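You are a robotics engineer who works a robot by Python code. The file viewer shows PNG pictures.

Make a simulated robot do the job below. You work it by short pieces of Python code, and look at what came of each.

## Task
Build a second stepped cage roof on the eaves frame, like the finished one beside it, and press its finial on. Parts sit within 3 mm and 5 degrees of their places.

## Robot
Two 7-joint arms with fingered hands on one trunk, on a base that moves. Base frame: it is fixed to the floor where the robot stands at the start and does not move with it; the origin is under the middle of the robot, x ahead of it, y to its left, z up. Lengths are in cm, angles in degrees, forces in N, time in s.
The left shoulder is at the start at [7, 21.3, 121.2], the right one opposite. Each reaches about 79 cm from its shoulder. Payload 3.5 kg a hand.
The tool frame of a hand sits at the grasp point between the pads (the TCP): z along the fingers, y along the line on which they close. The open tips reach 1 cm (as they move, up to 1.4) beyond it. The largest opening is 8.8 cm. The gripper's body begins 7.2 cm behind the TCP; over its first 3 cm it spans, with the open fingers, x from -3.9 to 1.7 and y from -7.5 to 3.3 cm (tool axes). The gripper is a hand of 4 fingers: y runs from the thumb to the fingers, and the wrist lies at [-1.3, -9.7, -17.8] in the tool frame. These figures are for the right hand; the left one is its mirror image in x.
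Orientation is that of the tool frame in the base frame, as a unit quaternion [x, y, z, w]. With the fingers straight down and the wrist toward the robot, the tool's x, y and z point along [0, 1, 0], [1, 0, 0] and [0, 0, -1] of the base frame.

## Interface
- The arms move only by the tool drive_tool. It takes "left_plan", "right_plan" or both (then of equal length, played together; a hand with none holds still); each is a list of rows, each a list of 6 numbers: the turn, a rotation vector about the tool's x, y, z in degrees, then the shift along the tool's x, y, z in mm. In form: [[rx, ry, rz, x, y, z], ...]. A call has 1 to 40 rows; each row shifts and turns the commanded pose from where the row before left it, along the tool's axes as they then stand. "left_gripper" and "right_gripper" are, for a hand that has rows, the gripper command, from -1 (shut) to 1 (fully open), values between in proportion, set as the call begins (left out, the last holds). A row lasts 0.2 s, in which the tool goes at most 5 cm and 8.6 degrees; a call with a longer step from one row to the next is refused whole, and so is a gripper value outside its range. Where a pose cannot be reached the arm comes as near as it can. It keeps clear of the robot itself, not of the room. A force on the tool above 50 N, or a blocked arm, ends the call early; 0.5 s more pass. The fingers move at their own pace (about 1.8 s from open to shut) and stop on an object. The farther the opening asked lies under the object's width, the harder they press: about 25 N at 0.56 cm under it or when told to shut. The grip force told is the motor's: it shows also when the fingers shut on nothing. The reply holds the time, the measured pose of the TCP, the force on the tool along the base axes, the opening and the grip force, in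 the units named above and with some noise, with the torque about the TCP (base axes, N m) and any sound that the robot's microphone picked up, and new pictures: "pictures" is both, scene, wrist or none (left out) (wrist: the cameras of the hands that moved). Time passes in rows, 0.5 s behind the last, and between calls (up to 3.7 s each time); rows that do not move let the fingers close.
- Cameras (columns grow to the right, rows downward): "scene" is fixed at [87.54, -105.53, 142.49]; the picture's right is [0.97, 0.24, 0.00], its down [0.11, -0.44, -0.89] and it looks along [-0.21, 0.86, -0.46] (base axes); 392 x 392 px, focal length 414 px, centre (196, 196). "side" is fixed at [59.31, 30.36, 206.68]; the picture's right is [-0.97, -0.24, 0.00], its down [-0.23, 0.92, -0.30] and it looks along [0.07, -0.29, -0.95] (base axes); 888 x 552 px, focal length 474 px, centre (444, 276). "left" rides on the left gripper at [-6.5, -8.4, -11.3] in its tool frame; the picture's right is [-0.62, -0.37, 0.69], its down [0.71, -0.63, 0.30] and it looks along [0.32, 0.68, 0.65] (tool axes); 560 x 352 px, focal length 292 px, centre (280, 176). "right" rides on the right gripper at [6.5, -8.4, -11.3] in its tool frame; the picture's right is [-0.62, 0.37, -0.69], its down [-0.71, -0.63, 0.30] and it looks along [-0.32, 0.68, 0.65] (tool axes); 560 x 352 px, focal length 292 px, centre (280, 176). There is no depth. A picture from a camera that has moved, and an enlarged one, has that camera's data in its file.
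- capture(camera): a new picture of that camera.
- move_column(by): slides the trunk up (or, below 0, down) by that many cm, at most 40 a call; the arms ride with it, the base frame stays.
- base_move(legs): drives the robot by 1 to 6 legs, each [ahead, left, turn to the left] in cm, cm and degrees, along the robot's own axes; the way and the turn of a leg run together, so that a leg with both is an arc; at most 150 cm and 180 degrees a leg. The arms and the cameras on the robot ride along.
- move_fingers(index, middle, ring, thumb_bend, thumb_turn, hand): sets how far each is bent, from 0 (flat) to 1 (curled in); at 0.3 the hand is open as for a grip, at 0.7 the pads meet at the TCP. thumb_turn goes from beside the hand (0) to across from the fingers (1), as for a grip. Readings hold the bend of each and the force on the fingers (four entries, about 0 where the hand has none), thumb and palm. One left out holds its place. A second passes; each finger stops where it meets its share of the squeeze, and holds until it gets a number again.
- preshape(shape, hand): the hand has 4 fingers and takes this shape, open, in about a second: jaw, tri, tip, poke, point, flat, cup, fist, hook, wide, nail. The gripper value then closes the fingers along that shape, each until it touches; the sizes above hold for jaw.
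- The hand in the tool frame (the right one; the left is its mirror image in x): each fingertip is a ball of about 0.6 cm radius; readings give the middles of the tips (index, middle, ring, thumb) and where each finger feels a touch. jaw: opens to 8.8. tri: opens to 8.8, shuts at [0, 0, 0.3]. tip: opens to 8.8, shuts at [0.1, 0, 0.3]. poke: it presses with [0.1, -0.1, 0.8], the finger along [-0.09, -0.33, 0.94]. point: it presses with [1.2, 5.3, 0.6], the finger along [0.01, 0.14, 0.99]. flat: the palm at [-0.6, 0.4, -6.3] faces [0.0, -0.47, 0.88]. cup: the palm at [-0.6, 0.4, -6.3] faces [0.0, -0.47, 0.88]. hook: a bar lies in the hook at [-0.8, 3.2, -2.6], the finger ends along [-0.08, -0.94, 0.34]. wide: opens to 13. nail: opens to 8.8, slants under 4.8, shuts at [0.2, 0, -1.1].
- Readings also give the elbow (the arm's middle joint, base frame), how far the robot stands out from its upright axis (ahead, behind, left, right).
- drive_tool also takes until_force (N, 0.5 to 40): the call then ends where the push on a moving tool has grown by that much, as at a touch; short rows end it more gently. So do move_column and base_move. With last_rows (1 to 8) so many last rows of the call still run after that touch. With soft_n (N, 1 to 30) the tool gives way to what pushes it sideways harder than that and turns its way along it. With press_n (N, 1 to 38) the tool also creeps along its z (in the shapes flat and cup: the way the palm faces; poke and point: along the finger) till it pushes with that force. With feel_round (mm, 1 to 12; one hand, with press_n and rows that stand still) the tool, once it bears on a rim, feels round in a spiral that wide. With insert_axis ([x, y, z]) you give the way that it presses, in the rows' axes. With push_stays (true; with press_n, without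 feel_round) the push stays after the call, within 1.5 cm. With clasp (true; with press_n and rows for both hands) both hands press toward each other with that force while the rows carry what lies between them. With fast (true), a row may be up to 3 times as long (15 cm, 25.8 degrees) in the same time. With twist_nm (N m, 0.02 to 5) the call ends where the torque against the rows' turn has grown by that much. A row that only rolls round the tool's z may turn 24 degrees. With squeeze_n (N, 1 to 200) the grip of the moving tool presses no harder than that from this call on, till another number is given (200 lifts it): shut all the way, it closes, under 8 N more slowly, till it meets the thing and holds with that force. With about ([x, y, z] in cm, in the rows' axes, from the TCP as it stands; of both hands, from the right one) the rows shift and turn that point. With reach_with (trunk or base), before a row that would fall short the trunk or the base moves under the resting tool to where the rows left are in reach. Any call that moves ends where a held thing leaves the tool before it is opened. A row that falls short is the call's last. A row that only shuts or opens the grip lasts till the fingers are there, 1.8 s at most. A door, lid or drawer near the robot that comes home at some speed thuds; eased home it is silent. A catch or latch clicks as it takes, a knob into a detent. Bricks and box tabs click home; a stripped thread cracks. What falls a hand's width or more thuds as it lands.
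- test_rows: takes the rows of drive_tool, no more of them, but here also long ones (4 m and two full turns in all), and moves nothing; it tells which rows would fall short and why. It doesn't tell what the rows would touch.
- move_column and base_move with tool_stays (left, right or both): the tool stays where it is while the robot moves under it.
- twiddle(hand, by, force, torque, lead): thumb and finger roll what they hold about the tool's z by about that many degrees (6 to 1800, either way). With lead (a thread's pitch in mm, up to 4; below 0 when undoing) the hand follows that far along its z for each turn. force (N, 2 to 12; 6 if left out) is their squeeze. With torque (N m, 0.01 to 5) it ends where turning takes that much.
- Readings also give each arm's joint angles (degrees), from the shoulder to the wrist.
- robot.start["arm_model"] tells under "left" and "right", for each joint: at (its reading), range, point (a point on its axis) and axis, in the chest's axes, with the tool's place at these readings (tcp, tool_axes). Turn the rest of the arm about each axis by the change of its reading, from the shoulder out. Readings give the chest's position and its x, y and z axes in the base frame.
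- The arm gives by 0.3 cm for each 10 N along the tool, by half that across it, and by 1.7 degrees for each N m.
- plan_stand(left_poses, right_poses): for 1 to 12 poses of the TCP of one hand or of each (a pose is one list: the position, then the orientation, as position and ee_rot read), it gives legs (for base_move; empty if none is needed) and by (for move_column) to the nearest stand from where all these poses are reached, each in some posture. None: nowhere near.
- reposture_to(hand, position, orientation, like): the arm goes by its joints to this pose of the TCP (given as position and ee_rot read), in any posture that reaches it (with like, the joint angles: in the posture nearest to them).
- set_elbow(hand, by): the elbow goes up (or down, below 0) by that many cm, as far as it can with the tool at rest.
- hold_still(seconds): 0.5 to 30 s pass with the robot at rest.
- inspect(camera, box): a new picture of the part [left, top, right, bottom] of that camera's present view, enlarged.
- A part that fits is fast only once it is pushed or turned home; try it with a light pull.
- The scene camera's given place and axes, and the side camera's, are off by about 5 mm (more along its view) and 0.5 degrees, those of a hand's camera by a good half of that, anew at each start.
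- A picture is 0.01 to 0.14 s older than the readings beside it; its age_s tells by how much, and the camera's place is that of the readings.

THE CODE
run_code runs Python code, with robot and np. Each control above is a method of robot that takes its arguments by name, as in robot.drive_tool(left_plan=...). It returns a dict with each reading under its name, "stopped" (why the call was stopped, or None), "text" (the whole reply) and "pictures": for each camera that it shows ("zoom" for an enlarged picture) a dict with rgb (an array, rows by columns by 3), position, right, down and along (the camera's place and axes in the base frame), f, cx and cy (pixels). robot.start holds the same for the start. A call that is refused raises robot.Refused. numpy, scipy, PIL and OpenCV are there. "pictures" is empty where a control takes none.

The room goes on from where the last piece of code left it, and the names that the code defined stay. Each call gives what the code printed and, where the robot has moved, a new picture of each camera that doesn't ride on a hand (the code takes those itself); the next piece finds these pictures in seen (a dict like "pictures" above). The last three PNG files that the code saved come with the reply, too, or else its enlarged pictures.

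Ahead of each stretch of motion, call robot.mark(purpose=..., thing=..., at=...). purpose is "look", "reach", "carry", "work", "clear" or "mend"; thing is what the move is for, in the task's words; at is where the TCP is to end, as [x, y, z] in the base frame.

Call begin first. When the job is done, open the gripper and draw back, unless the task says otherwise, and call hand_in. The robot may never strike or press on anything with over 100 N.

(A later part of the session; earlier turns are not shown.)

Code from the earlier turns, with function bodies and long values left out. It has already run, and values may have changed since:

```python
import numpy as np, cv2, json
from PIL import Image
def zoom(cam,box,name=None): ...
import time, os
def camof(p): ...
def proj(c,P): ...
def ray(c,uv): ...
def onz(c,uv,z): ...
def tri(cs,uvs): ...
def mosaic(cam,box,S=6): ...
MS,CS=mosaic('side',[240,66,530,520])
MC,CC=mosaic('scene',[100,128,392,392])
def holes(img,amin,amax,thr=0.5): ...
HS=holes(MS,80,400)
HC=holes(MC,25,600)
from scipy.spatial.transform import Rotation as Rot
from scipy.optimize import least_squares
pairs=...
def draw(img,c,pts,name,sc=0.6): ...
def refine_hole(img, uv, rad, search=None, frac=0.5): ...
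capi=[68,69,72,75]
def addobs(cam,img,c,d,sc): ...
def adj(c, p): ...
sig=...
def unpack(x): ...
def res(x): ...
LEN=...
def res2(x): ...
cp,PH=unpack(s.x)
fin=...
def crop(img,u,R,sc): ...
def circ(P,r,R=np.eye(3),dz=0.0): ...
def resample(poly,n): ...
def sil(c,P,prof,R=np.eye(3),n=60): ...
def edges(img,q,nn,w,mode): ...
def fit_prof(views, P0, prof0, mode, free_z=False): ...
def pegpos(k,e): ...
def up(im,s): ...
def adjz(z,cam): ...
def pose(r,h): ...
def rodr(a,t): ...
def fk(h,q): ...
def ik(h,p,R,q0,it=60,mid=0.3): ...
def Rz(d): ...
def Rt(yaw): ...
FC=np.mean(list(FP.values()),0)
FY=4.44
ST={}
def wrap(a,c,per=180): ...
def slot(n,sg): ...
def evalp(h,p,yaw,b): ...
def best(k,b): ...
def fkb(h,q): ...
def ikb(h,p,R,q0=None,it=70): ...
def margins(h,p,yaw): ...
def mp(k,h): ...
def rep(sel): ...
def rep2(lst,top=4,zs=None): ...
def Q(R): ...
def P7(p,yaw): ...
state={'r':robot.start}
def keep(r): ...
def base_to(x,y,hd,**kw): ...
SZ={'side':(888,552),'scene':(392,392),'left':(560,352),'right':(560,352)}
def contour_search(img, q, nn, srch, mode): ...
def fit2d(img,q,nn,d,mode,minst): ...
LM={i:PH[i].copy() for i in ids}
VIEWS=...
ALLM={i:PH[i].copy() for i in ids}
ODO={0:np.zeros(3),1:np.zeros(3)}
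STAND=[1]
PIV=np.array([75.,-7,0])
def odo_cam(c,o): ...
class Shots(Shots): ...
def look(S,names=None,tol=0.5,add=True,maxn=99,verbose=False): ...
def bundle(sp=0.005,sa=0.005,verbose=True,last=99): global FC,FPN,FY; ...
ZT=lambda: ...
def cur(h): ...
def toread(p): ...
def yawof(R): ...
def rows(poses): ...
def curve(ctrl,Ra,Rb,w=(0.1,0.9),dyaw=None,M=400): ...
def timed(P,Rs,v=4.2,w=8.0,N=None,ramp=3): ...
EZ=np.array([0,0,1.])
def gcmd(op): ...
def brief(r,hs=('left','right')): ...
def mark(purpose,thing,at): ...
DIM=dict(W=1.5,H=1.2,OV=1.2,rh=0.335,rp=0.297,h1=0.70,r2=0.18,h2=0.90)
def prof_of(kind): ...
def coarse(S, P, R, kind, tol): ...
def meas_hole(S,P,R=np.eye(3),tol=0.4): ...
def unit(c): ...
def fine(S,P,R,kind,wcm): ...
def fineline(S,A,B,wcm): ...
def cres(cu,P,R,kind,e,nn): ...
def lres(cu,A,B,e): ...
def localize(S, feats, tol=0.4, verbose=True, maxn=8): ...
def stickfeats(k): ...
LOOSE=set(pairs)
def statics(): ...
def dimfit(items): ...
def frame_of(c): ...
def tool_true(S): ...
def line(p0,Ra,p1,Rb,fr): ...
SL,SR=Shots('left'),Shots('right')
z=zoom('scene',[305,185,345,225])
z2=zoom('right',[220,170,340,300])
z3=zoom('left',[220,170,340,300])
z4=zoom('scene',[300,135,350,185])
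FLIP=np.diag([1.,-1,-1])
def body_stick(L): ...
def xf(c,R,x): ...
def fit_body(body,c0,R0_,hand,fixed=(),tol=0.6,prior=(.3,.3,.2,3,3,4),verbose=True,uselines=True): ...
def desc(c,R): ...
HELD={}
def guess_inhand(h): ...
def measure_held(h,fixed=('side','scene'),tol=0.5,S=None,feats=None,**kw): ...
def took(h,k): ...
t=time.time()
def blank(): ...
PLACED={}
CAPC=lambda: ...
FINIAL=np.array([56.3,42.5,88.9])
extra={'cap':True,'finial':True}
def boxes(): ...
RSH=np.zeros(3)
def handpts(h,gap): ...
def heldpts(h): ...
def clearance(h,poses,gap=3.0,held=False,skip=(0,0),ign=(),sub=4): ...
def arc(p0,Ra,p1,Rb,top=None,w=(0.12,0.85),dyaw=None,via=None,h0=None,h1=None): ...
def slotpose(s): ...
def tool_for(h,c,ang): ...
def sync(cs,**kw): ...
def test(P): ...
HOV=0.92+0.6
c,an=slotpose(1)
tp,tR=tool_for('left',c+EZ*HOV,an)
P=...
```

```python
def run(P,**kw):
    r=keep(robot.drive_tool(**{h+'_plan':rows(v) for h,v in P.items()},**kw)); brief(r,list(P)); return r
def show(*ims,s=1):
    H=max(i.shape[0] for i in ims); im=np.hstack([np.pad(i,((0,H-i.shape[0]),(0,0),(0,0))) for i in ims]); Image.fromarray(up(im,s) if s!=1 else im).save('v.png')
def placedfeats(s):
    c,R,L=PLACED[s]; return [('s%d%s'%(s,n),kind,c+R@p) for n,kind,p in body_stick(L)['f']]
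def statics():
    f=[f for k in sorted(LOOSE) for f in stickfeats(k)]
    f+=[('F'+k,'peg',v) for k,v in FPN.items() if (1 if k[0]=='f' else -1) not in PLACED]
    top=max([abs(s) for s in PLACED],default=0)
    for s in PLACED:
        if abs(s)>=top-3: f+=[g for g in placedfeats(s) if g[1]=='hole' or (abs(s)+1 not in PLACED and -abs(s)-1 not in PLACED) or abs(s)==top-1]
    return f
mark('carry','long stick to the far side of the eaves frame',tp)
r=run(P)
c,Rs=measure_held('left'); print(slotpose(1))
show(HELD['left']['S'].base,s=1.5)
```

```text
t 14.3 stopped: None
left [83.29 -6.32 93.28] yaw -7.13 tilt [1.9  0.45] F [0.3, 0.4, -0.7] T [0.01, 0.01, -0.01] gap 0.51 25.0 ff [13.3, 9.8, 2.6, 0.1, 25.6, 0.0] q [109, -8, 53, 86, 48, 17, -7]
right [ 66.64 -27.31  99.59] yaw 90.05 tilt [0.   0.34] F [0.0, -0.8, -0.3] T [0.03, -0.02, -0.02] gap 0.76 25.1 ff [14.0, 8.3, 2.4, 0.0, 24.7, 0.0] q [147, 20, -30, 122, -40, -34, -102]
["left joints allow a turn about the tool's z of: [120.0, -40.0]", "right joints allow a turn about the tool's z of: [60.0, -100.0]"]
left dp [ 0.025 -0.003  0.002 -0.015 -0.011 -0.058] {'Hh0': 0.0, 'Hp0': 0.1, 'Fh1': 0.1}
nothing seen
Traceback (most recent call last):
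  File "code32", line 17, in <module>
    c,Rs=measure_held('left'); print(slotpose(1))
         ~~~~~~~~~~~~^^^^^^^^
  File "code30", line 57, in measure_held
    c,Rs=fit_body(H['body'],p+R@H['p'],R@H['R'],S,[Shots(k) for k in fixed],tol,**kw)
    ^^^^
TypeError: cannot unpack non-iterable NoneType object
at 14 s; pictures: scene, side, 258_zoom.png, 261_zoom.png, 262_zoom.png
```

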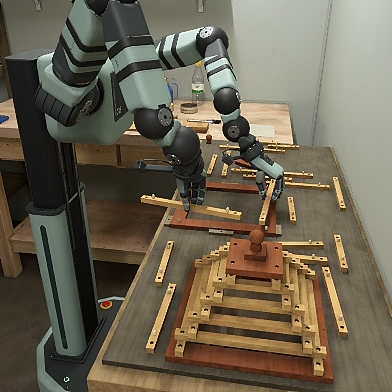

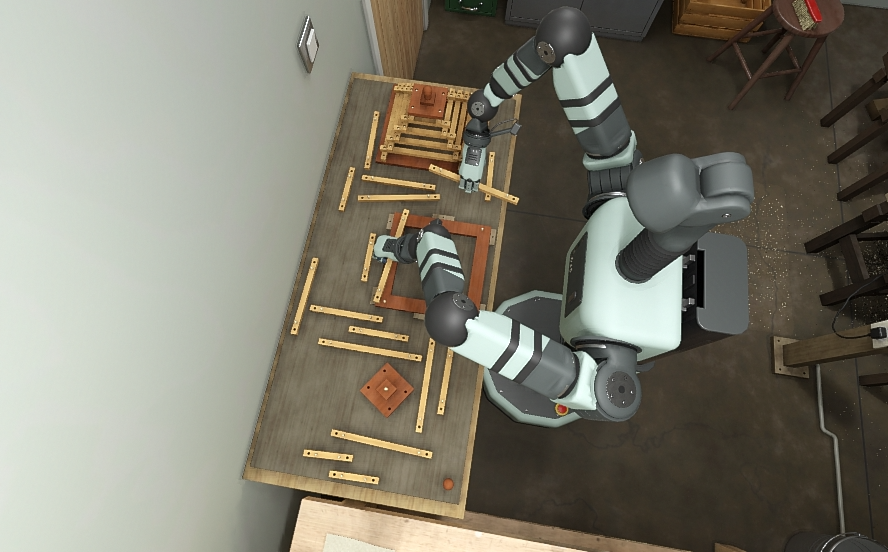

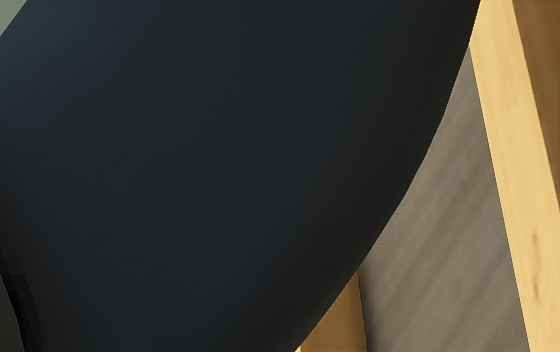

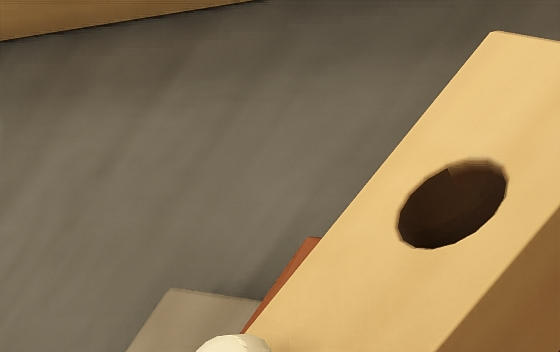

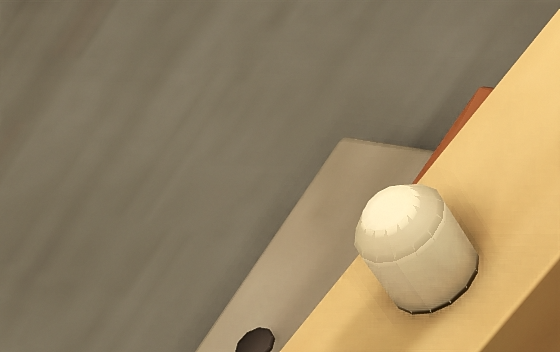

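```python
for h in('left','right'): print(h,state['r'][h+'_fingertips'],state['r'][h+'_touch'],guess_inhand(h))
for h in('left','right'):
    HELD[h]['R']=Rz(guess_inhand(h))@FLIP
    try: measure_held(h,tol=1.0,prior=(.3,.3,.2,4,4,6))
    except Exception as e: print(e)
def get_cmd(h):
    def tips(row):
        r=robot.test_rows(**{h+'_plan':[row]}); return np.array(r[h+' fingertips at the last pose, as now bent (base frame)'])
    t0=tips([0]*6); x=(tips([0,0,0,3900,0,0])-t0).mean(0); y=(tips([0,0,0,0,3900,0])-t0).mean(0); z=(tips([0,0,0,0,0,3900])-t0).mean(0)
    R=Rot.from_matrix(np.stack([x,y,z],1)/390).as_matrix(); p=(t0-np.array(state['r'][h+'_fingertips'])@R.T).mean(0)
    o=ODO[STAND[0]]; Ro=Rz(o[2]); return Ro@(p-PIV)+PIV+np.array([o[0],o[1],0]),Ro@R
for h in('left','right'):
    p,R=get_cmd(h); print(h,'cmd',p.round(2),round(yawof(R),2),np.degrees(R[:2,2]).round(2))
show(Shots('left').base,Shots('right').base,s=1.4)
```

```text
left [[-0.46, 0.83, 0.31], [1.01, 0.81, 0.24], [2.3, 0.74, 0.02], [0.1, -1.16, 0.31]] [[-0.45, 0.58, 0.26], [1.01, 0.38, 0.33], [2.34, 0.24, -0.03], [0.11, -0.92, 0.31]] -6.961889999698646
right [[0.49, 1.12, 0.29], [-0.83, 0.91, 0.38], [-2.35, 0.74, -0.05], [0.1, -0.98, 0.2]] [[0.55, 0.83, 0.31], [-0.78, 0.6, 0.37], [-2.27, 0.27, 0.0], [0.01, -0.72, 0.21]] 11.256959286055496
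left dp [ 0.025 -0.004  0.002 -0.017 -0.011 -0.058] {'Hh0': 0.0, 'Hp0': 0.1, 'Fh1': 0.1}
  fit ['leh-', 'lep-', 'sih+', 'sih-', 'sip+', 'sip-', 'sch-', 'scp-'] lines 24 static 3 med 0.56 sd [0.004 0.006 0.014 0.081 0.205 0.021] dp [ 0.02  0.01  0.01  0.01  0.02 -0.1 ]
  left O c [82.936 -6.267 93.091] yaw 88.34 pitch -0.13 roll -2.09 | in hand [ 0.01 -0.36  0.15] [-0.2 -0.5 -5.4]
right dp [0.081 0.001 0.166 0.082 0.086 0.071] {'Cp1': 0.1, 'Ch1': 0.1, 'Eh1': 0.4, 'Ep1': 0.4, 'Ffr': 1.3, 'Fnl': 0.1}
  fit ['rih+', 'rip+', 'rip-', 'sih+', 'sih-', 'sip+', 'sip-', 'sch+', 'sch-', 'scp+', 'scp-'] lines 33 static 6 med 0.59 sd [0.003 0.003 0.003 0.167 0.033 0.014] dp [ 0.13 -0.03  0.17  0.02 -0.03  0.05]
  right G c [ 66.866 -27.373  99.587] yaw 171.12 pitch -1.42 roll 1.21 | in hand [-0.12 -0.25 -0.02] [ 1.7 -1.4  8.9]
Traceback (most recent call last):
  File "code33", line 14, in <module>
    p,R=get_cmd(h); print(h,'cmd',p.round(2),round(yawof(R),2),np.degrees(R[:2,2]).round(2))
        ~~~~~~~^^^
  File "code33", line 10, in get_cmd
    t0=tips([0]*6); x=(tips([0,0,0,3900,0,0])-t0).mean(0); y=(tips([0,0,0,0,3900,0])-t0).mean(0); z=(tips([0,0,0,0,0,3900])-t0).mean(0)
                       ~~~~^^^^^^^^^^^^^^^^^^
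  File "code33", line 9, in tips
    r=robot.test_rows(**{h+'_plan':[row]}); return np.array(r[h+' fingertips at the last pose, as now bent (base frame)'])
Refused: 3900 is not a number from -1500 to 1500
at 14 s; pictures: scene, side, 307_zoom.png, 308_zoom.png, 309_zoom.png
```

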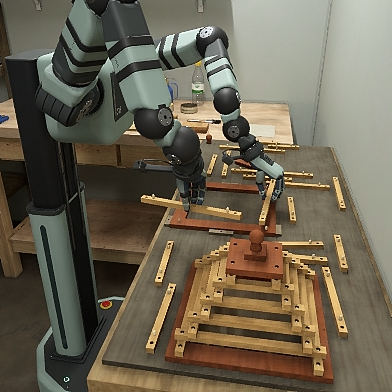

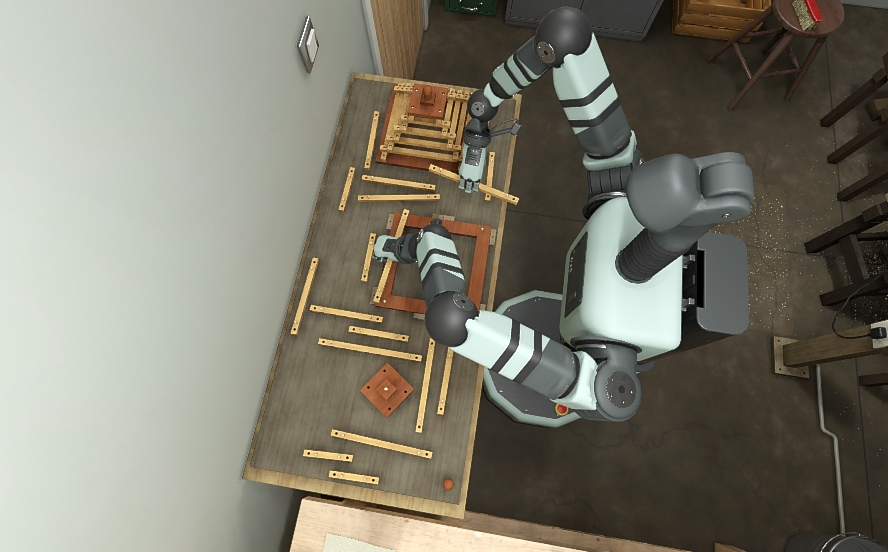

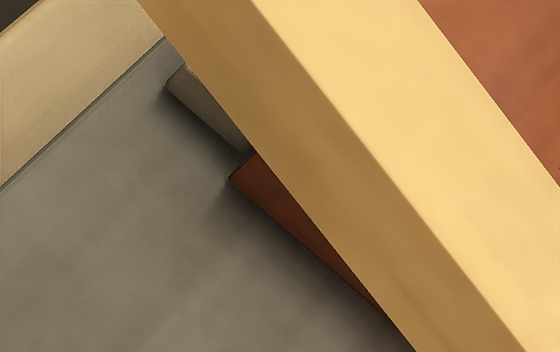

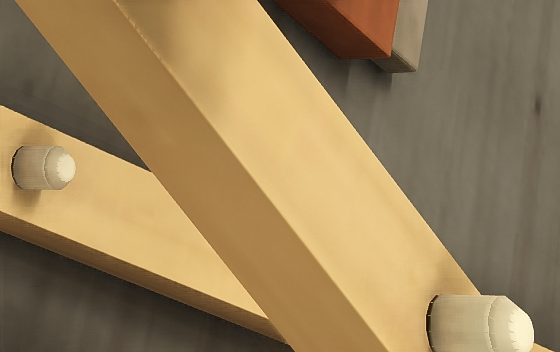

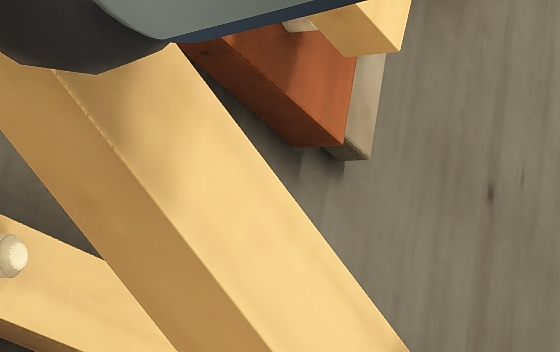

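```python
def get_cmd(h):
    def tips(rw):
        r=robot.test_rows(**{h+'_plan':rw}); return np.array(r[h+' fingertips at the last pose, as now bent (base frame)'])
    t0=tips([[0]*6]); x=(tips([[0,0,0,1500,0,0]]*2)-t0).mean(0); y=(tips([[0,0,0,0,1500,0]]*2)-t0).mean(0)
    R=Rot.from_matrix(np.stack([x,y,np.cross(x,y)/300],1)/300).as_matrix(); p=(t0-np.array(state['r'][h+'_fingertips'])@R.T).mean(0)
    o=ODO[STAND[0]]; Ro=Rz(o[2]); return Ro@(p-PIV)+PIV+np.array([o[0],o[1],0]),Ro@R
t=time.time()
for h in('left','right'):
    p,R=get_cmd(h); print(h,'cmd',p.round(2),round(yawof(R),2),np.degrees(R[:2,2]).round(2))
print(time.time()-t)
def correction(h,c,an,level=(1,1)):
    # tool pose that brings the held part to centre c, heading an
    H=HELD[h]; cs,Rs=H['world']; p,R=H['tool']; a=np.degrees(np.arctan2(Rs[1,0],Rs[0,0])); Rw=Rz(wrap(an,a))
    e=Rot.from_matrix(Rw.T@Rs).as_rotvec(); Rw=Rw@Rot.from_rotvec([e[0]*(1-level[0]),e[1]*(1-level[1]),0]).as_matrix()
    D=Rw@Rs.T; return p,R,c+D@(p-cs),D@R
c,an=slotpose(1)
P={'left':line(*correction('left',c+EZ*(0.92+0.4),an),[(.3,.3),(.75,.75),(1,1)])}
r=run(P); print(r['left_fingertips'],r['left_touch'],r['right_fingertips'],r['right_touch'])
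measure_held('left',tol=0.8); print(c,an); blank()
```

```text
left cmd [83.13 -6.28 92.95] -7.0 [1.97 0.34]
right cmd [ 66.96 -27.09  99.7 ] 89.89 [-0.02  0.25]
6.910009860992432
t 15.4 stopped: None
left [83.07 -6.13 92.65] yaw -0.55 tilt [-0.16  0.49] F [-0.1, 0.1, 0.0] T [-0.01, 0.03, 0.03] gap 0.51 24.4 ff [13.2, 9.8, 2.5, 0.0, 25.5, 0.0] q [108, -10, 54, 82, 53, 14, -1]
["left joints allow a turn about the tool's z of: [120.0, -30.0]"]
[[-0.46, 0.83, 0.31], [1.01, 0.81, 0.24], [2.3, 0.74, 0.02], [0.1, -1.16, 0.31]] [[-0.51, 0.65, 0.29], [0.91, 0.35, 0.3], [2.22, 0.32, -0.02], [0.09, -0.91, 0.34]] [[0.48, 1.01, 0.35], [-0.83, 0.91, 0.38], [-2.3, 0.8, 0.03], [-0.07, -1.11, 0.19]] [[0.43, 0.77, 0.33], [-0.82, 0.58, 0.26], [-2.13, 0.4, 0.04], [-0.02, -0.61, 0.13]]
left dp [-0.013  0.007  0.084  0.013  0.025 -0.015] {'Hh0': 0.2, 'Hp0': 0.6, 'Kh0': 0.0, 'Ih0': 0.0}
  fit ['leh-', 'lep-', 'sih+', 'sih-', 'sip+', 'sip-', 'sch-', 'scp-'] lines 22 static 4 med 0.61 sd [0.004 0.005 0.013 0.073 0.222 0.019] dp [ 0.01  0.02  0.1   0.03 -0.03 -0.02]
  left O c [82.672 -6.128 92.526] yaw 94.79 pitch -0.07 roll -0.02 | in hand [-0.05 -0.47  0.05] [-0.1 -0.6 -5.3]
[82.74998056 -6.18663749 91.36034831] 94.72252502376479
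at 15 s; pictures: scene, side, v.png
```

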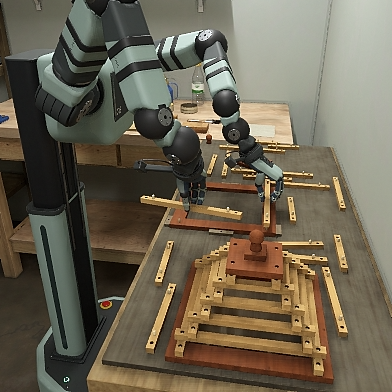

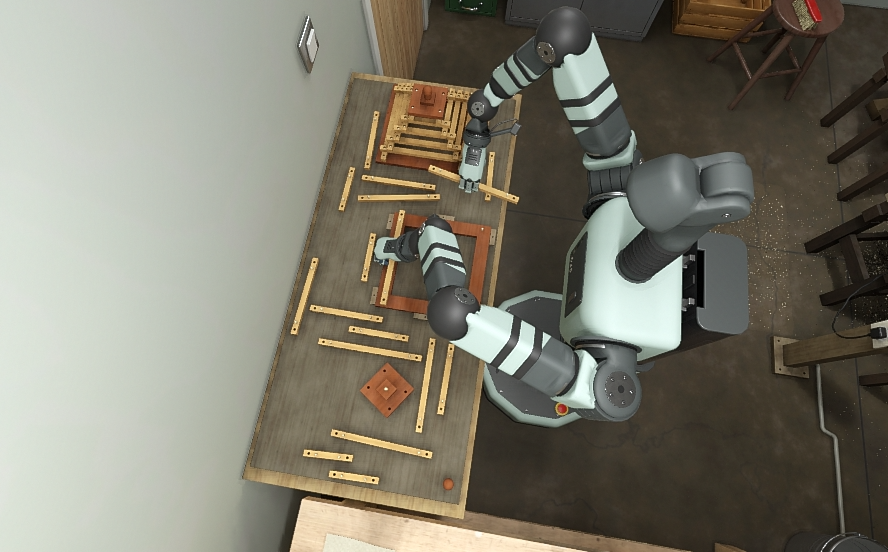

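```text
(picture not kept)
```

```python
def descend(h,c,an,extra=0.25,force=8,step=0.3,**kw):
    p,R,p1,R1=correction(h,c-EZ*extra,an); dz=p[2]-p1[2]; n=int(np.ceil(dz/step))
    fr=[(1,0.03/dz)]+[(1,(i+1)/n) for i in range(n)]
    return run({h:line(p,R,p1,R1,fr)},until_force=force,**kw)
mark('work','press the long stick onto the far pegs of the eaves frame',HELD['left']['tool'][0]-EZ*1.17)
r=descend('left',c,an); print(r['left_touch'])
measure_held('left',tol=0.4); print(c,an)
show(zoom('scene',[248,205,290,247])['rgb'],HELD['left']['S'].base)
```

```text
t 16.8 stopped: None
left [83.18 -6.33 91.38] yaw -0.38 tilt [0.   0.49] F [0.7, 0.2, 4.6] T [0.02, 0.03, 0.06] gap 0.64 25.1 ff [18.2, 11.8, 1.9, 0.1, 26.6, 0.0] q [106, -11, 53, 81, 52, 15, -1]
["left joints allow a turn about the tool's z of: [120.0, -30.0]"]
[[-0.29, 0.61, 0.17], [0.48, 0.48, 0.16], [2.3, 0.24, -0.06], [0.09, -1.03, 0.3]]
left dp [ 0.07   0.068  0.049 -0.091  0.017  0.043] {'Hh0': 0.4, 'Hp0': 15.1, 'Ih0': 0.1}
  fit ['leh-', 'lep-', 'sih+', 'sih-', 'sip+', 'sip-', 'sch-', 'scp+', 'scp-'] lines 26 static 2 med 0.58 sd [0.003 0.004 0.008 0.045 0.213 0.013] dp [ 0.06  0.11  0.05  0.01  0.03 -0.01]
  left O c [82.68  -6.195 91.277] yaw 94.66 pitch 0.03 roll -0.71 | in hand [ 0.08 -0.44 -0.01] [-0.7 -0.4 -5.1]
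[82.74998056 -6.18663749 91.36034831] 94.72252502376479
at 17 s; pictures: scene, side, v.png
```

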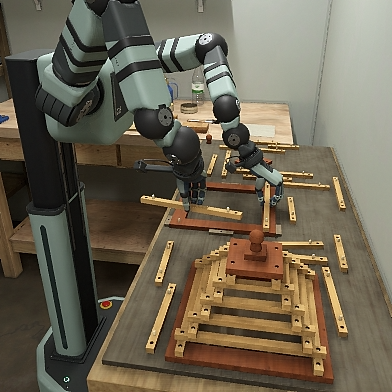

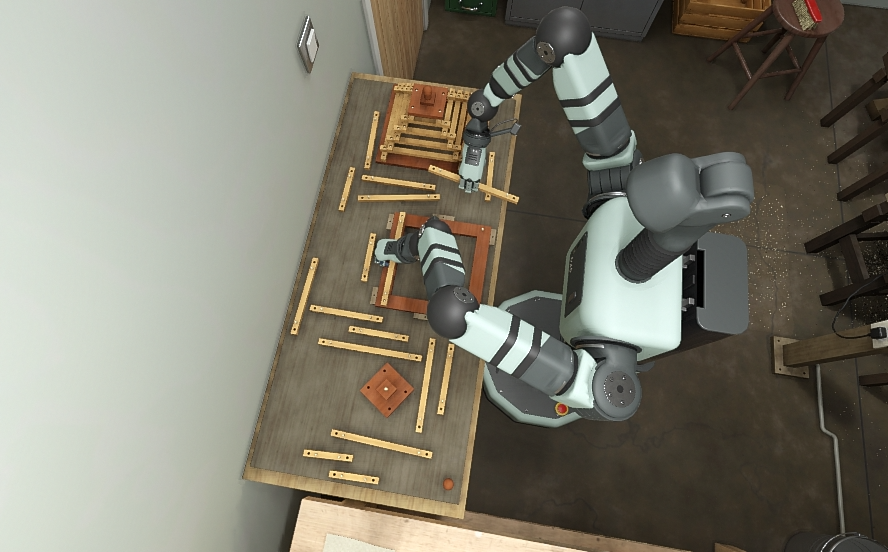

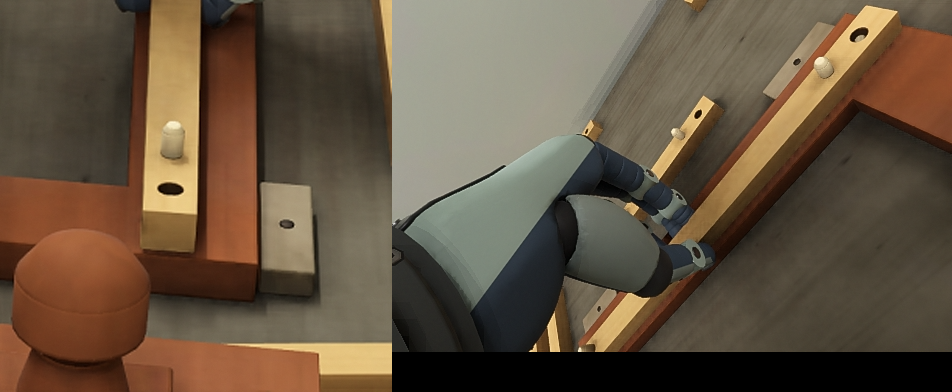

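```python
def fit_static(Ss,P,kind,z=None):
    P=np.array(P,float); Ss=[S for S in Ss if coarse(S,P,np.eye(3),kind,0.2)]
    if not Ss: return None,0
    for w in(0.09,0.05,0.03):
        E=[(S,fine(S,P,np.eye(3),kind,w)) for S in Ss]
        s=least_squares(lambda x:np.concatenate([cres(unit(S.c),x,np.eye(3),kind,m[0],m[1])/m[2] for S,m in E]+[[(x[2]-(z or P[2]))/(0.001 if z else 0.05)]]),P,loss='cauchy',f_scale=1.5); P=s.x
    return P,[S.cam for S in Ss]
class Old:
    def __init__(s,cam,img,c): s.cam=cam; s.img=img; s.c=adj(c,cp[cam]); s.nom=dict(f=c['f'])
    def inview(s,P,m=0): return True
    def pxcm(s,P): return s.c['f']/((P-s.c['position'])@s.c['along'])
    def tile(s,P,m):
        u=proj(s.c,P).astype(int)-60; c=dict(s.c); c['cx']-=u[0]; c['cy']-=u[1]; return np.ascontiguousarray(s.img[u[1]:u[1]+120,u[0]:u[0]+120]),c
O1=[Old('side',MS,CS),Old('scene',MC,CC)]; N1=[Shots('side'),Shots('scene')]
for k,v in FPN.items():
    v=np.array([v[0],v[1],ZT()]); print(k,FPN[k].round(3),[(np.round(a,3),b) for a,b in (fit_static(O1,v,'peg',ZT()),fit_static(O1,v,'peg'))],fit_static(N1,v,'peg',ZT()) if k[0]=='n' else '')
for k in 'HKA':
    for n,kind,v in stickfeats(k)[2:]: a,b=fit_static(O1,v,'peg'); print(n,(a-v).round(3),b)
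c_,R_=HELD['left']['world']; print(c_+R_[:,0]*11.7,c_-R_[:,0]*11.7); blank()
```

```text
nr [ 62.193 -19.627  90.151] [(array([ 62.186, -19.62 ,  90.069]), ['side', 'scene']), (array([ 62.185, -19.62 ,  90.079]), ['side', 'scene'])] (array([ 62.13301356, -19.59993189,  90.06841618]), ['side', 'scene'])
fr [ 83.709 -17.85   90.15 ] [(array([ 83.706, -17.845,  90.069]), ['side', 'scene']), (array([ 83.705, -17.847,  90.081]), ['side', 'scene'])] 
fl [81.787  5.472 90.15 ] [(array([81.779,  5.474, 90.069]), ['side', 'scene']), (array([81.778,  5.474, 90.093]), ['side', 'scene'])] 
nl [60.258  3.701 90.163] [(array([60.257,  3.692, 90.069]), ['side', 'scene']), (array([60.257,  3.687, 90.079]), ['side', 'scene'])] (None, 0)
Hp0 [ 0.008  0.024 -0.013] ['side', 'scene']
Hp1 [0.004 0.014 0.001] ['side', 'scene']
Kp0 [ 0.003  0.024 -0.003] ['side', 'scene']
Kp1 [-0.     0.018 -0.003] ['side', 'scene']
Ap0 [ 0.007  0.014 -0.008] ['side', 'scene']
Ap1 [ 0.011  0.016 -0.01 ] ['side', 'scene']
[81.72984564  5.46666597 91.28168577] [ 83.6308827  -17.85598292  91.27135186]
at 17 s; pictures: v.png
```

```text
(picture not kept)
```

```python
for k in FPN: FPN[k]=np.array([FPN[k][0]-0.055,FPN[k][1]+0.0,ZT()+0.005])
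FC=np.mean(list(FPN.values()),0)
def slot(n,sg):
    sep=21.6-1.8*(n-1); d=Rz(FY)@(np.array([sg*sep/2,0,0]) if n%2 else np.array([0,sg*sep/2,0]))
    return np.array([FC[0]+d[0],FC[1]+d[1],FC[2]+1.2*n])
def put(h,s):
    H=HELD.pop(h); c,R=H['world']; a=np.degrees(np.arctan2(R[1,0],R[0,0])); PLACED[s]=(c.copy(),Rz(wrap(a,FY+90*(abs(s)%2))),LEN[H['k']])
def release_path(h,p1,R1,**kw):
    # from the commanded pose: ease the push off while the fingers open, then up and away
    p,R=get_cmd(h); pm,_=cur(h); p0=p.copy(); p0[2]=max(p[2],pm[2])+0.08
    return [(p,R),(p*0.3+p0*0.7,R),(p0,R)],arc(p0,R,p1,R1,**kw)
def pick_pose(h,k,yaw,dz=2.6):
    return ST[k]['c']+EZ*dz,Rt(wrap(ST[k]['ang']-90,yaw))
put('left',1)
tp,tR=pick_pose('left','L',-90)
pre,cv=release_path('left',tp,tR,top=98); P={'left':pre+timed(*cv)}
print(clearance('left',P['left'],3.0,False,(1.5,0)))
if test(P):
    mark('reach','second long stick for the first course',tp)
    r=run(P,left_gripper=gcmd(3.0))
    S=Shots('left'); localize(S,statics(),0.5); print((tool_true(S)[0]-tp).round(2)); show(S.base)
```

```text
[('s1', (0.73, 5)), ('frame', (1.6, 5)), ('Kpeg', (1.7, 19)), ('L', (1.88, 19))]
19 rows: ['every row is in reach']
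t 21.7 stopped: None
left [81.92 17.97 92.52] yaw -85.47 tilt [ 0.01 -0.23] F [0.9, -0.8, 0.1] T [-0.02, 0.03, 0.0] gap 2.95 0.1 ff [0.0, 0.0, 0.1, 0.0, 0.0, 0.0] q [110, 28, 28, 76, 0, -46, -103]
["left joints allow a turn about the tool's z of: [150.0, -190.0]"]
left dp [ 0.193 -0.387  0.017 -0.041 -0.011  0.079] {'Lp1': 1.3, 'Lh1': 0.1, 'Kp1': 0.5, 'Kh1': 0.5, 'Kp0': 26.1, 'Jh1': 0.2, 'Lp0': 2.2, 'Lh0': 0.6}
[-0.39 -0.26 -0.17]
at 22 s; pictures: scene, side, v.png
```

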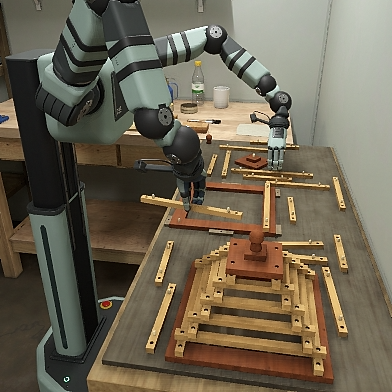

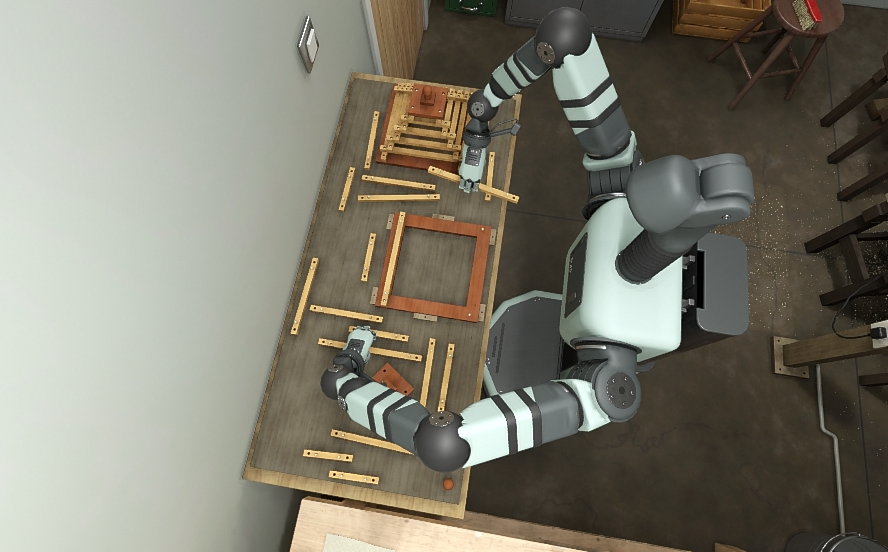

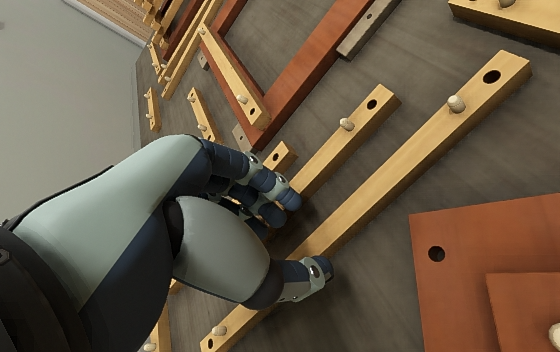

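```python
Bm={'right':np.array([[-0.621,0.369,-0.692],[-0.714,-0.630,0.305],[-0.324,0.683,0.654]]).T}
Bm['left']=np.array([[-0.621,-0.369,0.692],[0.714,-0.630,0.305],[0.324,0.683,0.654]]).T
Bm={k:Rot.from_matrix(v).as_matrix() for k,v in Bm.items()}; Pm={'right':np.array([6.48,-8.4,-11.35]),'left':np.array([-6.5,-8.4,-11.35])}
def tool_true(S):
    p1,B1=frame_of(S.c); c0=adj(dict(position=Pm[S.cam],right=Bm[S.cam][:,0],down=Bm[S.cam][:,1],along=Bm[S.cam][:,2]),cp[S.cam]); p0,B0=frame_of(c0)
    R=B1@B0.T; return p1-R@p0,R
LOC=[dict(cam=v['cam'],nom=v['nom'],stand=v['stand'],P=np.array([ALLM[n] for n in v['obs']]),xy=np.array(list(v['obs'].values()))) for v in VIEWS if v['cam'] in('left','right')]
def remember(S,extra=()):
    P_=[];X=[]
    for n,kind,Pw in list(S.static)+list(extra): P_.append(Pw); X.append(proj(unit(S.c),Pw))
    if len(P_)>=3: LOC.append(dict(cam=S.cam,nom=S.nom,stand=S.stand,P=np.array(P_),xy=np.array(X)))
remember(S); remember(HELD['right']['S'],[('', '',HELD['right']['world'][0]+HELD['right']['world'][1][:,0]*s_) for s_ in(10,-10)])
remember(H_S) if 'H_S' in globals() else None
DZ=[0.0]
def odo_cam(c,o):
    R=Rz(o[2]); d=dict(c); d['position']=R@(c['position']-PIV)+PIV+np.array([o[0],o[1],DZ[0]])
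    for k in('right','down','along'): d[k]=R@c[k]
    return d
def cur(h):
    p,R=pose(state['r'],h); o=ODO[STAND[0]]; Ro=Rz(o[2]); return Ro@(p-PIV)+PIV+np.array([o[0],o[1],DZ[0]]),Ro@R
def recal(verbose=True):
    nS=len(ODO); x0=np.concatenate([cp['left'],cp['right'],DZ]+[ODO[i] for i in range(nS)]+[v.get('dp',np.zeros(6)) for v in LOC]); o2=13+3*nS
    def rs(x):
        r=[]; DZ[0]=x[12]; O=x[13:o2].reshape(-1,3)
        for i,v in enumerate(LOC):
            c=adj(odo_cam(v['nom'],O[v['stand']]),x[(0 if v['cam']=='left' else 6):][:6]+x[o2+6*i:][:6]); r.append(((proj(unit(c),v['P'])-v['xy'])*1752/0.5).ravel())
        return np.concatenate(r+[x[:12]/np.array(sig['left']*2),[x[12]/0.3],O[0]/0.5,(np.diff(O,axis=0)/0.1).ravel(),x[o2:]/0.05])
    s=least_squares(rs,x0,loss='soft_l1',f_scale=3,x_scale='jac',max_nfev=20); x=s.x; rs(x); cp['left'],cp['right']=x[:6].copy(),x[6:12].copy()
    for i in range(nS): ODO[i]=x[13+3*i:][:3].copy()
    for i,v in enumerate(LOC): v['dp']=x[o2+6*i:][:6].copy()
    if verbose: print('mounts',x[:6].round(2),x[6:12].round(2),'dz',round(x[12],2),'odo',{k:v.round(2).tolist() for k,v in ODO.items()},'dp rms',np.sqrt((x[o2:].reshape(-1,6)**2).mean(0)).round(3))
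recal()
S=Shots('left'); localize(S,statics(),0.4); p,R=tool_true(S); print((p-tp).round(2),yawof(R),cur('left')[0]-p); blank()
```

```text
mounts [ 0.15 -0.3  -0.09 -0.37 -0.2  -0.19] [ 0.01  0.05 -0.06  0.21  0.07  0.27] dz 0.05 odo {0: [-0.17, 0.21, 0.22], 1: [-0.15, 0.11, 0.17]} dp rms [0.054 0.016 0.052 0.02  0.029 0.032]
left dp [ 0.025 -0.02   0.017 -0.013 -0.026  0.046] {'Lp1': 0.4, 'Lh1': 0.2, 'Kh1': 0.3, 'Kp1': 0.6, 'Jh1': 0.3, 'Jp1': 29.2, 'Lp0': 2.0, 'Lh0': 0.4}
[-0.1   0.07 -0.08] -85.24363450327004 [-0.17575345 -0.01412377 -0.02523012]
at 22 s; pictures: v.png
```

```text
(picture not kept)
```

```python
GZ={'left':0.30,'right':0.36}
def down_to(h,S,c,Rw):
    p,R=tool_true(S); return line(p,R,c,Rw,[(.6,.28),(1,.68),(1,.93),(1,1)])
def close(hs,sq=12,dz=0.0):
    kw={}
    for h in hs: kw[h+'_plan']=[[0,0,0,0,0,-dz*10],[0]*6,[0]*6]; kw[h+'_gripper']=-1
    r=keep(robot.drive_tool(squeeze_n=sq,**kw)); brief(r,hs)
    for h in hs: print(r[h+'_fingertips'],r.get(h+'_touch'))
    return r
tp,tR=pick_pose('left','L',-90,GZ['left'])
mark('reach','second long stick for the first course',tp)
r=run({'left':down_to('left',S,tp,tR)})
r=close(['left'],dz=max(0,r['left_wrist_force'][2]-1)*0.04)
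took('left','L'); measure_held('left',tol=0.9,prior=(.3,.3,.2,4,4,6)); show(HELD['left']['S'].base)
```

```text
t 22.9 stopped: None
left [81.83 17.99 90.62] yaw -85.25 tilt [-0.36  0.33] F [0.1, -0.9, 1.0] T [0.01, 0.01, -0.01] gap 2.95 0.1 ff [0.1, 0.0, 0.0, 0.1, 0.1, 0.1] q [108, 28, 29, 74, 1, -45, -104]
["left joints allow a turn about the tool's z of: [160.0, -190.0]"]
t 24.9 stopped: None
left [81.83 18.   90.59] yaw -85.25 tilt [-0.24  0.33] F [-0.7, 0.0, -0.7] T [-0.01, -0.04, 0.02] gap 0.65 12.7 ff [8.2, 2.5, 1.9, 0.0, 12.5, 0.0] q [108, 28, 29, 74, 1, -45, -104]
["left joints allow a turn about the tool's z of: [160.0, -190.0]"]
[[-0.66, 0.79, 0.41], [0.9, 0.99, 0.29], [2.27, 0.71, 0.05], [0.05, -1.34, 0.26]] [[-0.62, 0.48, 0.39], [0.89, 0.57, 0.3], [2.34, 0.43, -0.06], [0.07, -0.91, 0.26]]
left dp [-0.024 -0.067  0.102 -0.118 -0.002  0.078] {'Kh1': 0.4, 'Kp1': 1.0, 'Jh1': 0.4, 's1h+': 0.6, 's1p+': 0.7, 'Hh1': 0.3}
  fit ['leh-', 'lep+', 'lep-', 'sih+', 'sih-', 'sip+', 'sip-', 'sch+', 'sch-', 'scp+'] lines 32 static 5 med 0.66 sd [0.003 0.003 0.004 0.17  0.028 0.013] dp [-0.03 -0.03  0.11  0.    0.03 -0.03]
  left L c [81.899 18.245 90.077] yaw 6.27 pitch 0.02 roll 0.59 | in hand [ 0.14 -0.21  0.44] [ 0.2  0.2 -1.5]
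at 25 s; pictures: scene, side, v.png
```

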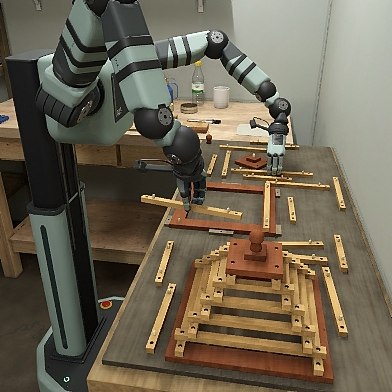

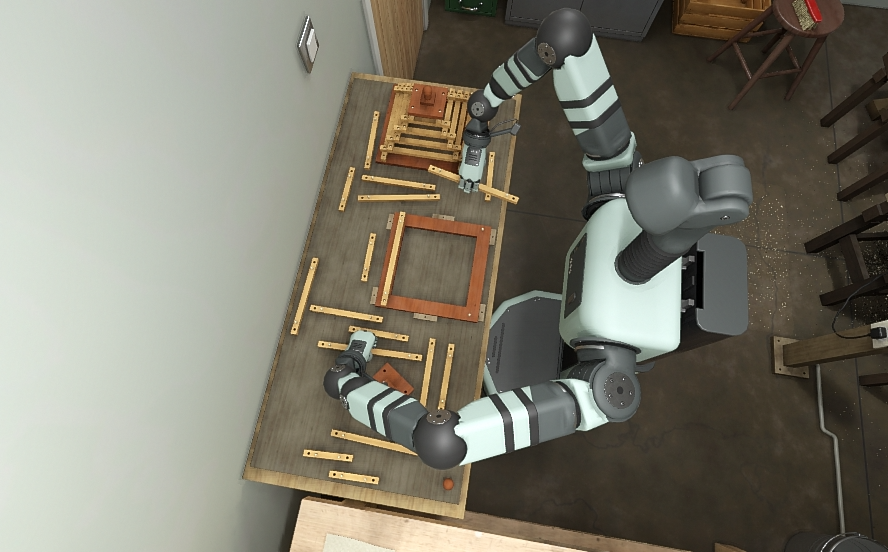

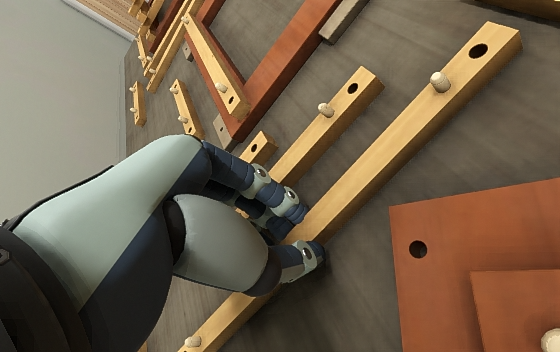

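```python
def overlay(h,S,cam,half):
    p,R=tool_true(S); Sx=S if cam==h else Shots(cam); u=proj(Sx.c,p); W,H=SZ[cam]; w=half*W/H
    z=robot.inspect(camera=cam,box=[float(u[0]-w),float(u[1]-half),float(u[0]+w),float(u[1]+half)])['pictures']['zoom']; c=Sx.fix(camof(z)); v=up(z['rgb'],1.5).copy()
    for t in state['r'][h+'_fingertips']:
        Pw=p+R@np.array(t); uu=proj(c,Pw)*1.5; cv2.circle(v,(int(uu[0]),int(uu[1])),int(0.6*1.5*c['f']/((Pw-c['position'])@c['along'])),(255,0,0),1)
    return v
SR=Shots('right'); localize(SR,statics())
a=overlay('left',HELD['left']['S'],'left',35); b=overlay('right',SR,'scene',16); 
Image.fromarray(np.vstack([np.hstack([a,b[:528]]),np.hstack([overlay('right',SR,'right',35),overlay('left',HELD['left']['S'],'scene',14)[:528]])])).save('v.png')
```

```text
right dp [ 0.07  -0.048 -0.043  0.144  0.094  0.037] {'Cp1': 0.1, 'Ch1': 0.1, 'Eh1': 0.1, 'Ep1': 0.3, 'Fnl': 0.9, 'Nh0': 0.1, 'Mh0': 0.4, 'Np0': 0.1}
at 25 s; pictures: v.png
```

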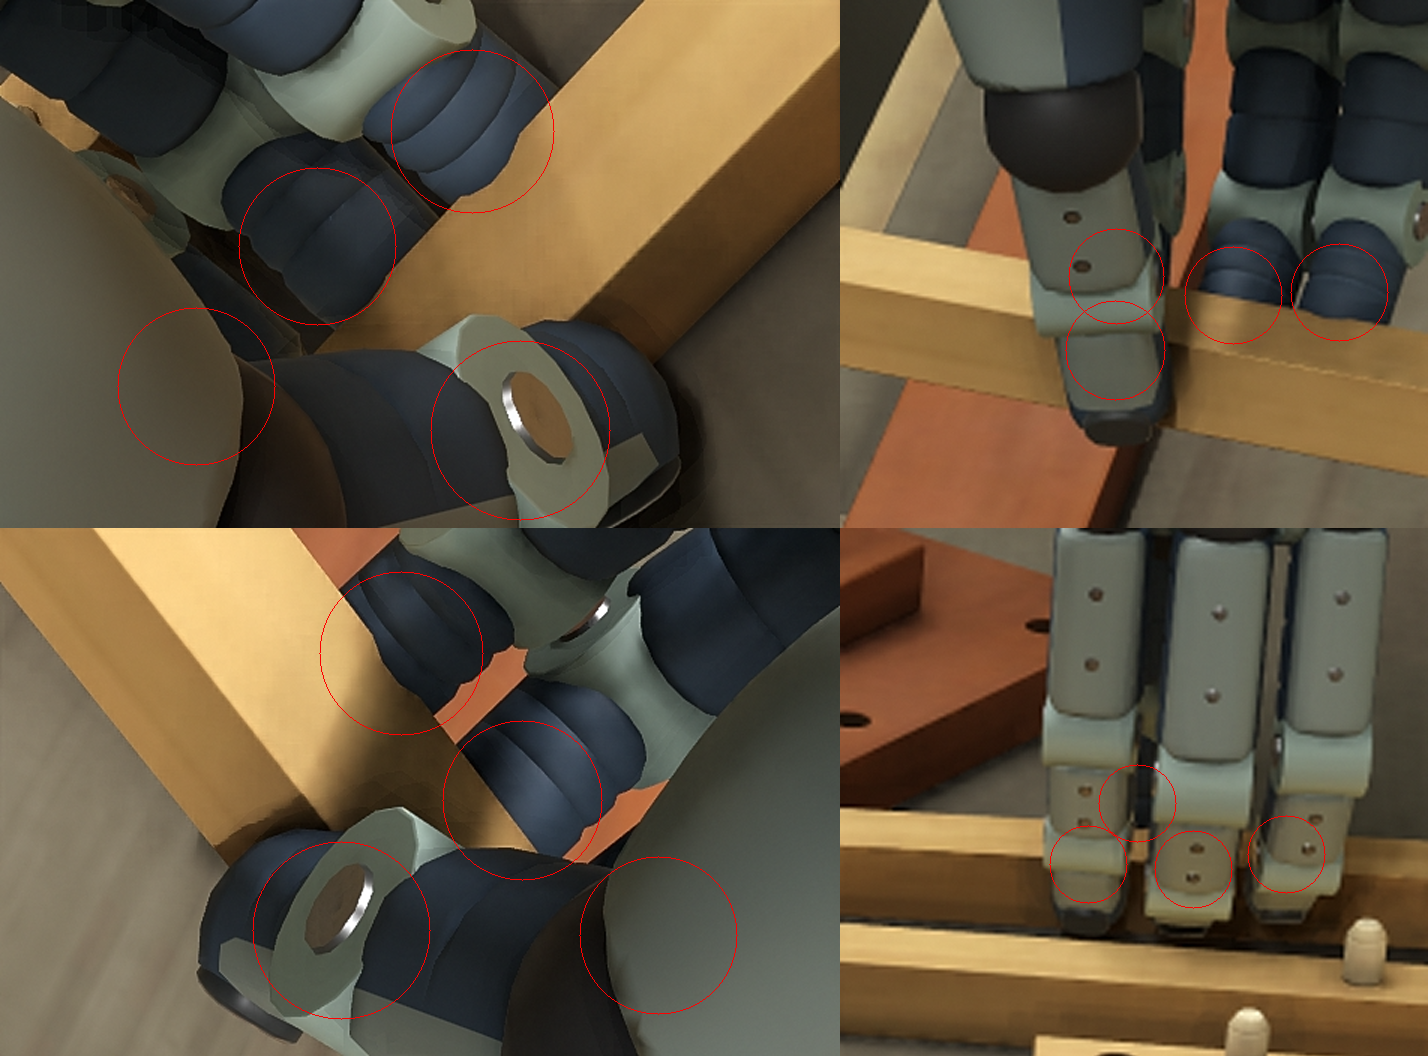

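```python
class K(str): pass
def mk(mode,prof): k=K(mode); k.prof=prof; return k
def prof_of(kind):
    if hasattr(kind,'prof'): return kind.prof
    return [(DIM['rh'],0)] if kind=='hole' else [(DIM['rp'],0),(DIM['rp'],DIM['h1']),(DIM['r2'],DIM['h2'])]
FIXED=[]
VV={'side':(MS,adj(CS,cp['side'])),'scene':(MC,adj(CC,cp['scene'])),'left':None}
for n,us,uc in [('nr',(1011,684),(413,550)),('r',(813,605),(727,621)),('fr',(600,622),(1073,606)),('fl',(537,917),(1067,386)),('l',(741,1004),(788,335)),('nl',(967,985),(504,345))]:
    Pw=onz(VV['side'][1],np.array(us)*1.5+0.5,89.68); P2,e=tri([VV['side'][1],VV['scene'][1]],[np.array(us)*1.5+.5,np.array(uc,float)])
    x,m=fit_prof([VV['side']]+([VV['scene']] if n!='l' else []),Pw if n=='l' else P2,[.17],'hole',n!='l'); print(n,x.round(3),round(m,2)); FIXED.append(('scr'+n,mk('hole',[(0.175,0)]),x[:3]))
Mx=[]
for k,(i,j) in fin.items():
    Pw,e=tri([VV['side'][1],VV['scene'][1]],[HS[i,:2],HC[j,:2]]); Mx.append(Pw)
Mx=np.array(Mx); MC_=Mx[8:12].mean(0); d=(Mx[9]-Mx[8]+Mx[10]-Mx[11]); MY=np.degrees(np.arctan2(d[1],d[0])); print(MC_,MY,Mx[:,2].round(3))
for n in range(1,9):
    L=23.4-1.8*(n-1); s=L-1.8
    for a_,b_ in((1,1),(-1,1),(-1,-1)):
        Pw=MC_+Rz(MY)@(np.array([a_*s/2,b_*L/2,0]) if n%2 else np.array([a_*L/2,b_*s/2,0])); Pw[2]=Mx[n-1,2]
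        m=coarse(O1[0],Pw,np.eye(3),'hole',0.15)
        if m:
            Pn=onz(unit(O1[0].c),m['xy'],Pw[2]); 
            if np.linalg.norm(Pn-Pw)<0.06: FIXED.append(('m%d%+d%+d'%(n,a_,b_),'hole',Pn))
print(len(FIXED)); RSH=np.array([MC_[0]-83.55,MC_[1]+46.9,0])
_st=statics
def statics():
    f=[f for k in sorted(LOOSE) for f in stickfeats(k)]+FIXED
    if extra['cap']: f+=[('cap%d'%i,'hole',ALLM[i]) for i in capi]
    return f
GZ={'left':0.12,'right':0.2}
def after_base(p,R,b1):
    bx,by,bh=state['r']['robot x, y, heading']; D=Rz(b1[2]-bh); return D@(p-np.array([bx,by,0]))+np.array([b1[0],b1[1],0]),D@R
def before_base(p,R,b1):
    bx,by,bh=state['r']['robot x, y, heading']; D=Rz(bh-b1[2]); return D@(p-np.array([b1[0],b1[1],0]))+np.array([bx,by,0]),D@R
B2=(24,-12,7)
c,an=slotpose(-1); HELD['left']['yaw']=0; tp,tR=tool_for('left',c+EZ*5,an); ip,iR=before_base(tp,tR,B2); print(ip,yawof(iR),after_base(*cur('right'),B2)[0])
P={'left':timed(*arc(*get_cmd('left'),ip,iR,top=99,h1=0.5,w=(0.15,1)))}
print(clearance('left',P['left'],1.0,True,(1.5,0))); test(P); blank()
```

```text
nr [ 59.042 -18.531  89.708   0.196] 0.12
r [ 73.131 -20.876  89.709   0.196] 0.18
fr [ 86.645 -16.249  89.707   0.193] 0.14
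fl [84.937  4.381 89.706  0.192] 0.11
l [70.851  6.721 89.68   0.19 ] 0.06
nl [57.335  2.098 89.708  0.192] 0.11
[ 83.69199349 -46.83226293 102.19041927] 4.639355035092084 [ 91.324  92.524  93.738  94.94   96.156  97.349  98.58   99.773 102.19
 102.189 102.186 102.197  99.771  99.769  97.345  97.345]
27
[66.10139869 -1.40977648 96.71921371] 0.6931343846904694 [ 63.14328531 -33.93055903  99.78801838]
[('M', (1.21, 2)), ('Mpeg', (1.53, 2)), ('cap', (1.76, 2)), ('mat', (1.84, 2))]
15 rows: ['every row is in reach']
at 25 s; pictures: scene, side, v.png
```

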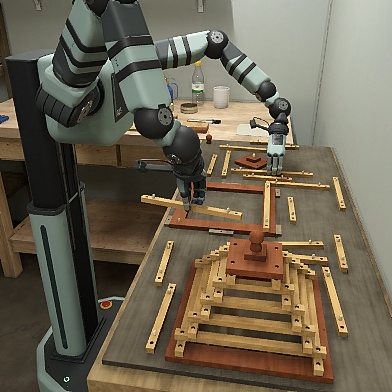

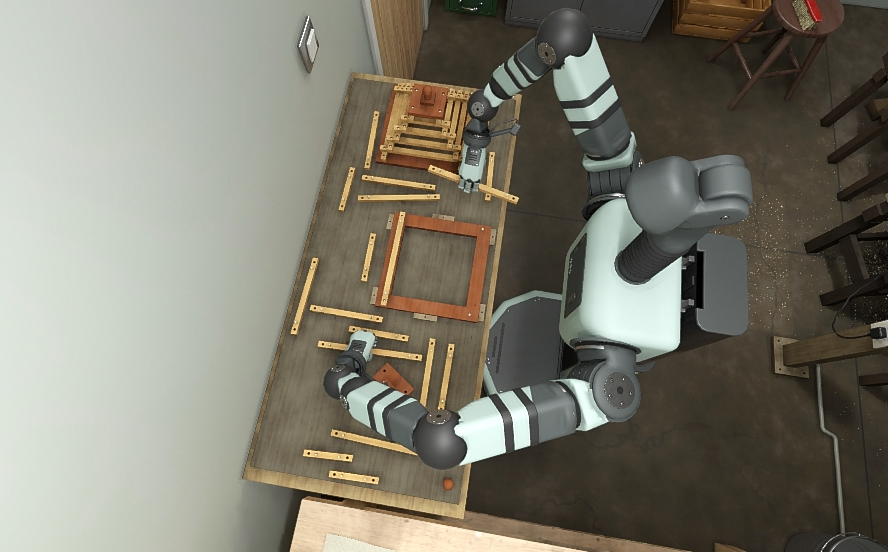

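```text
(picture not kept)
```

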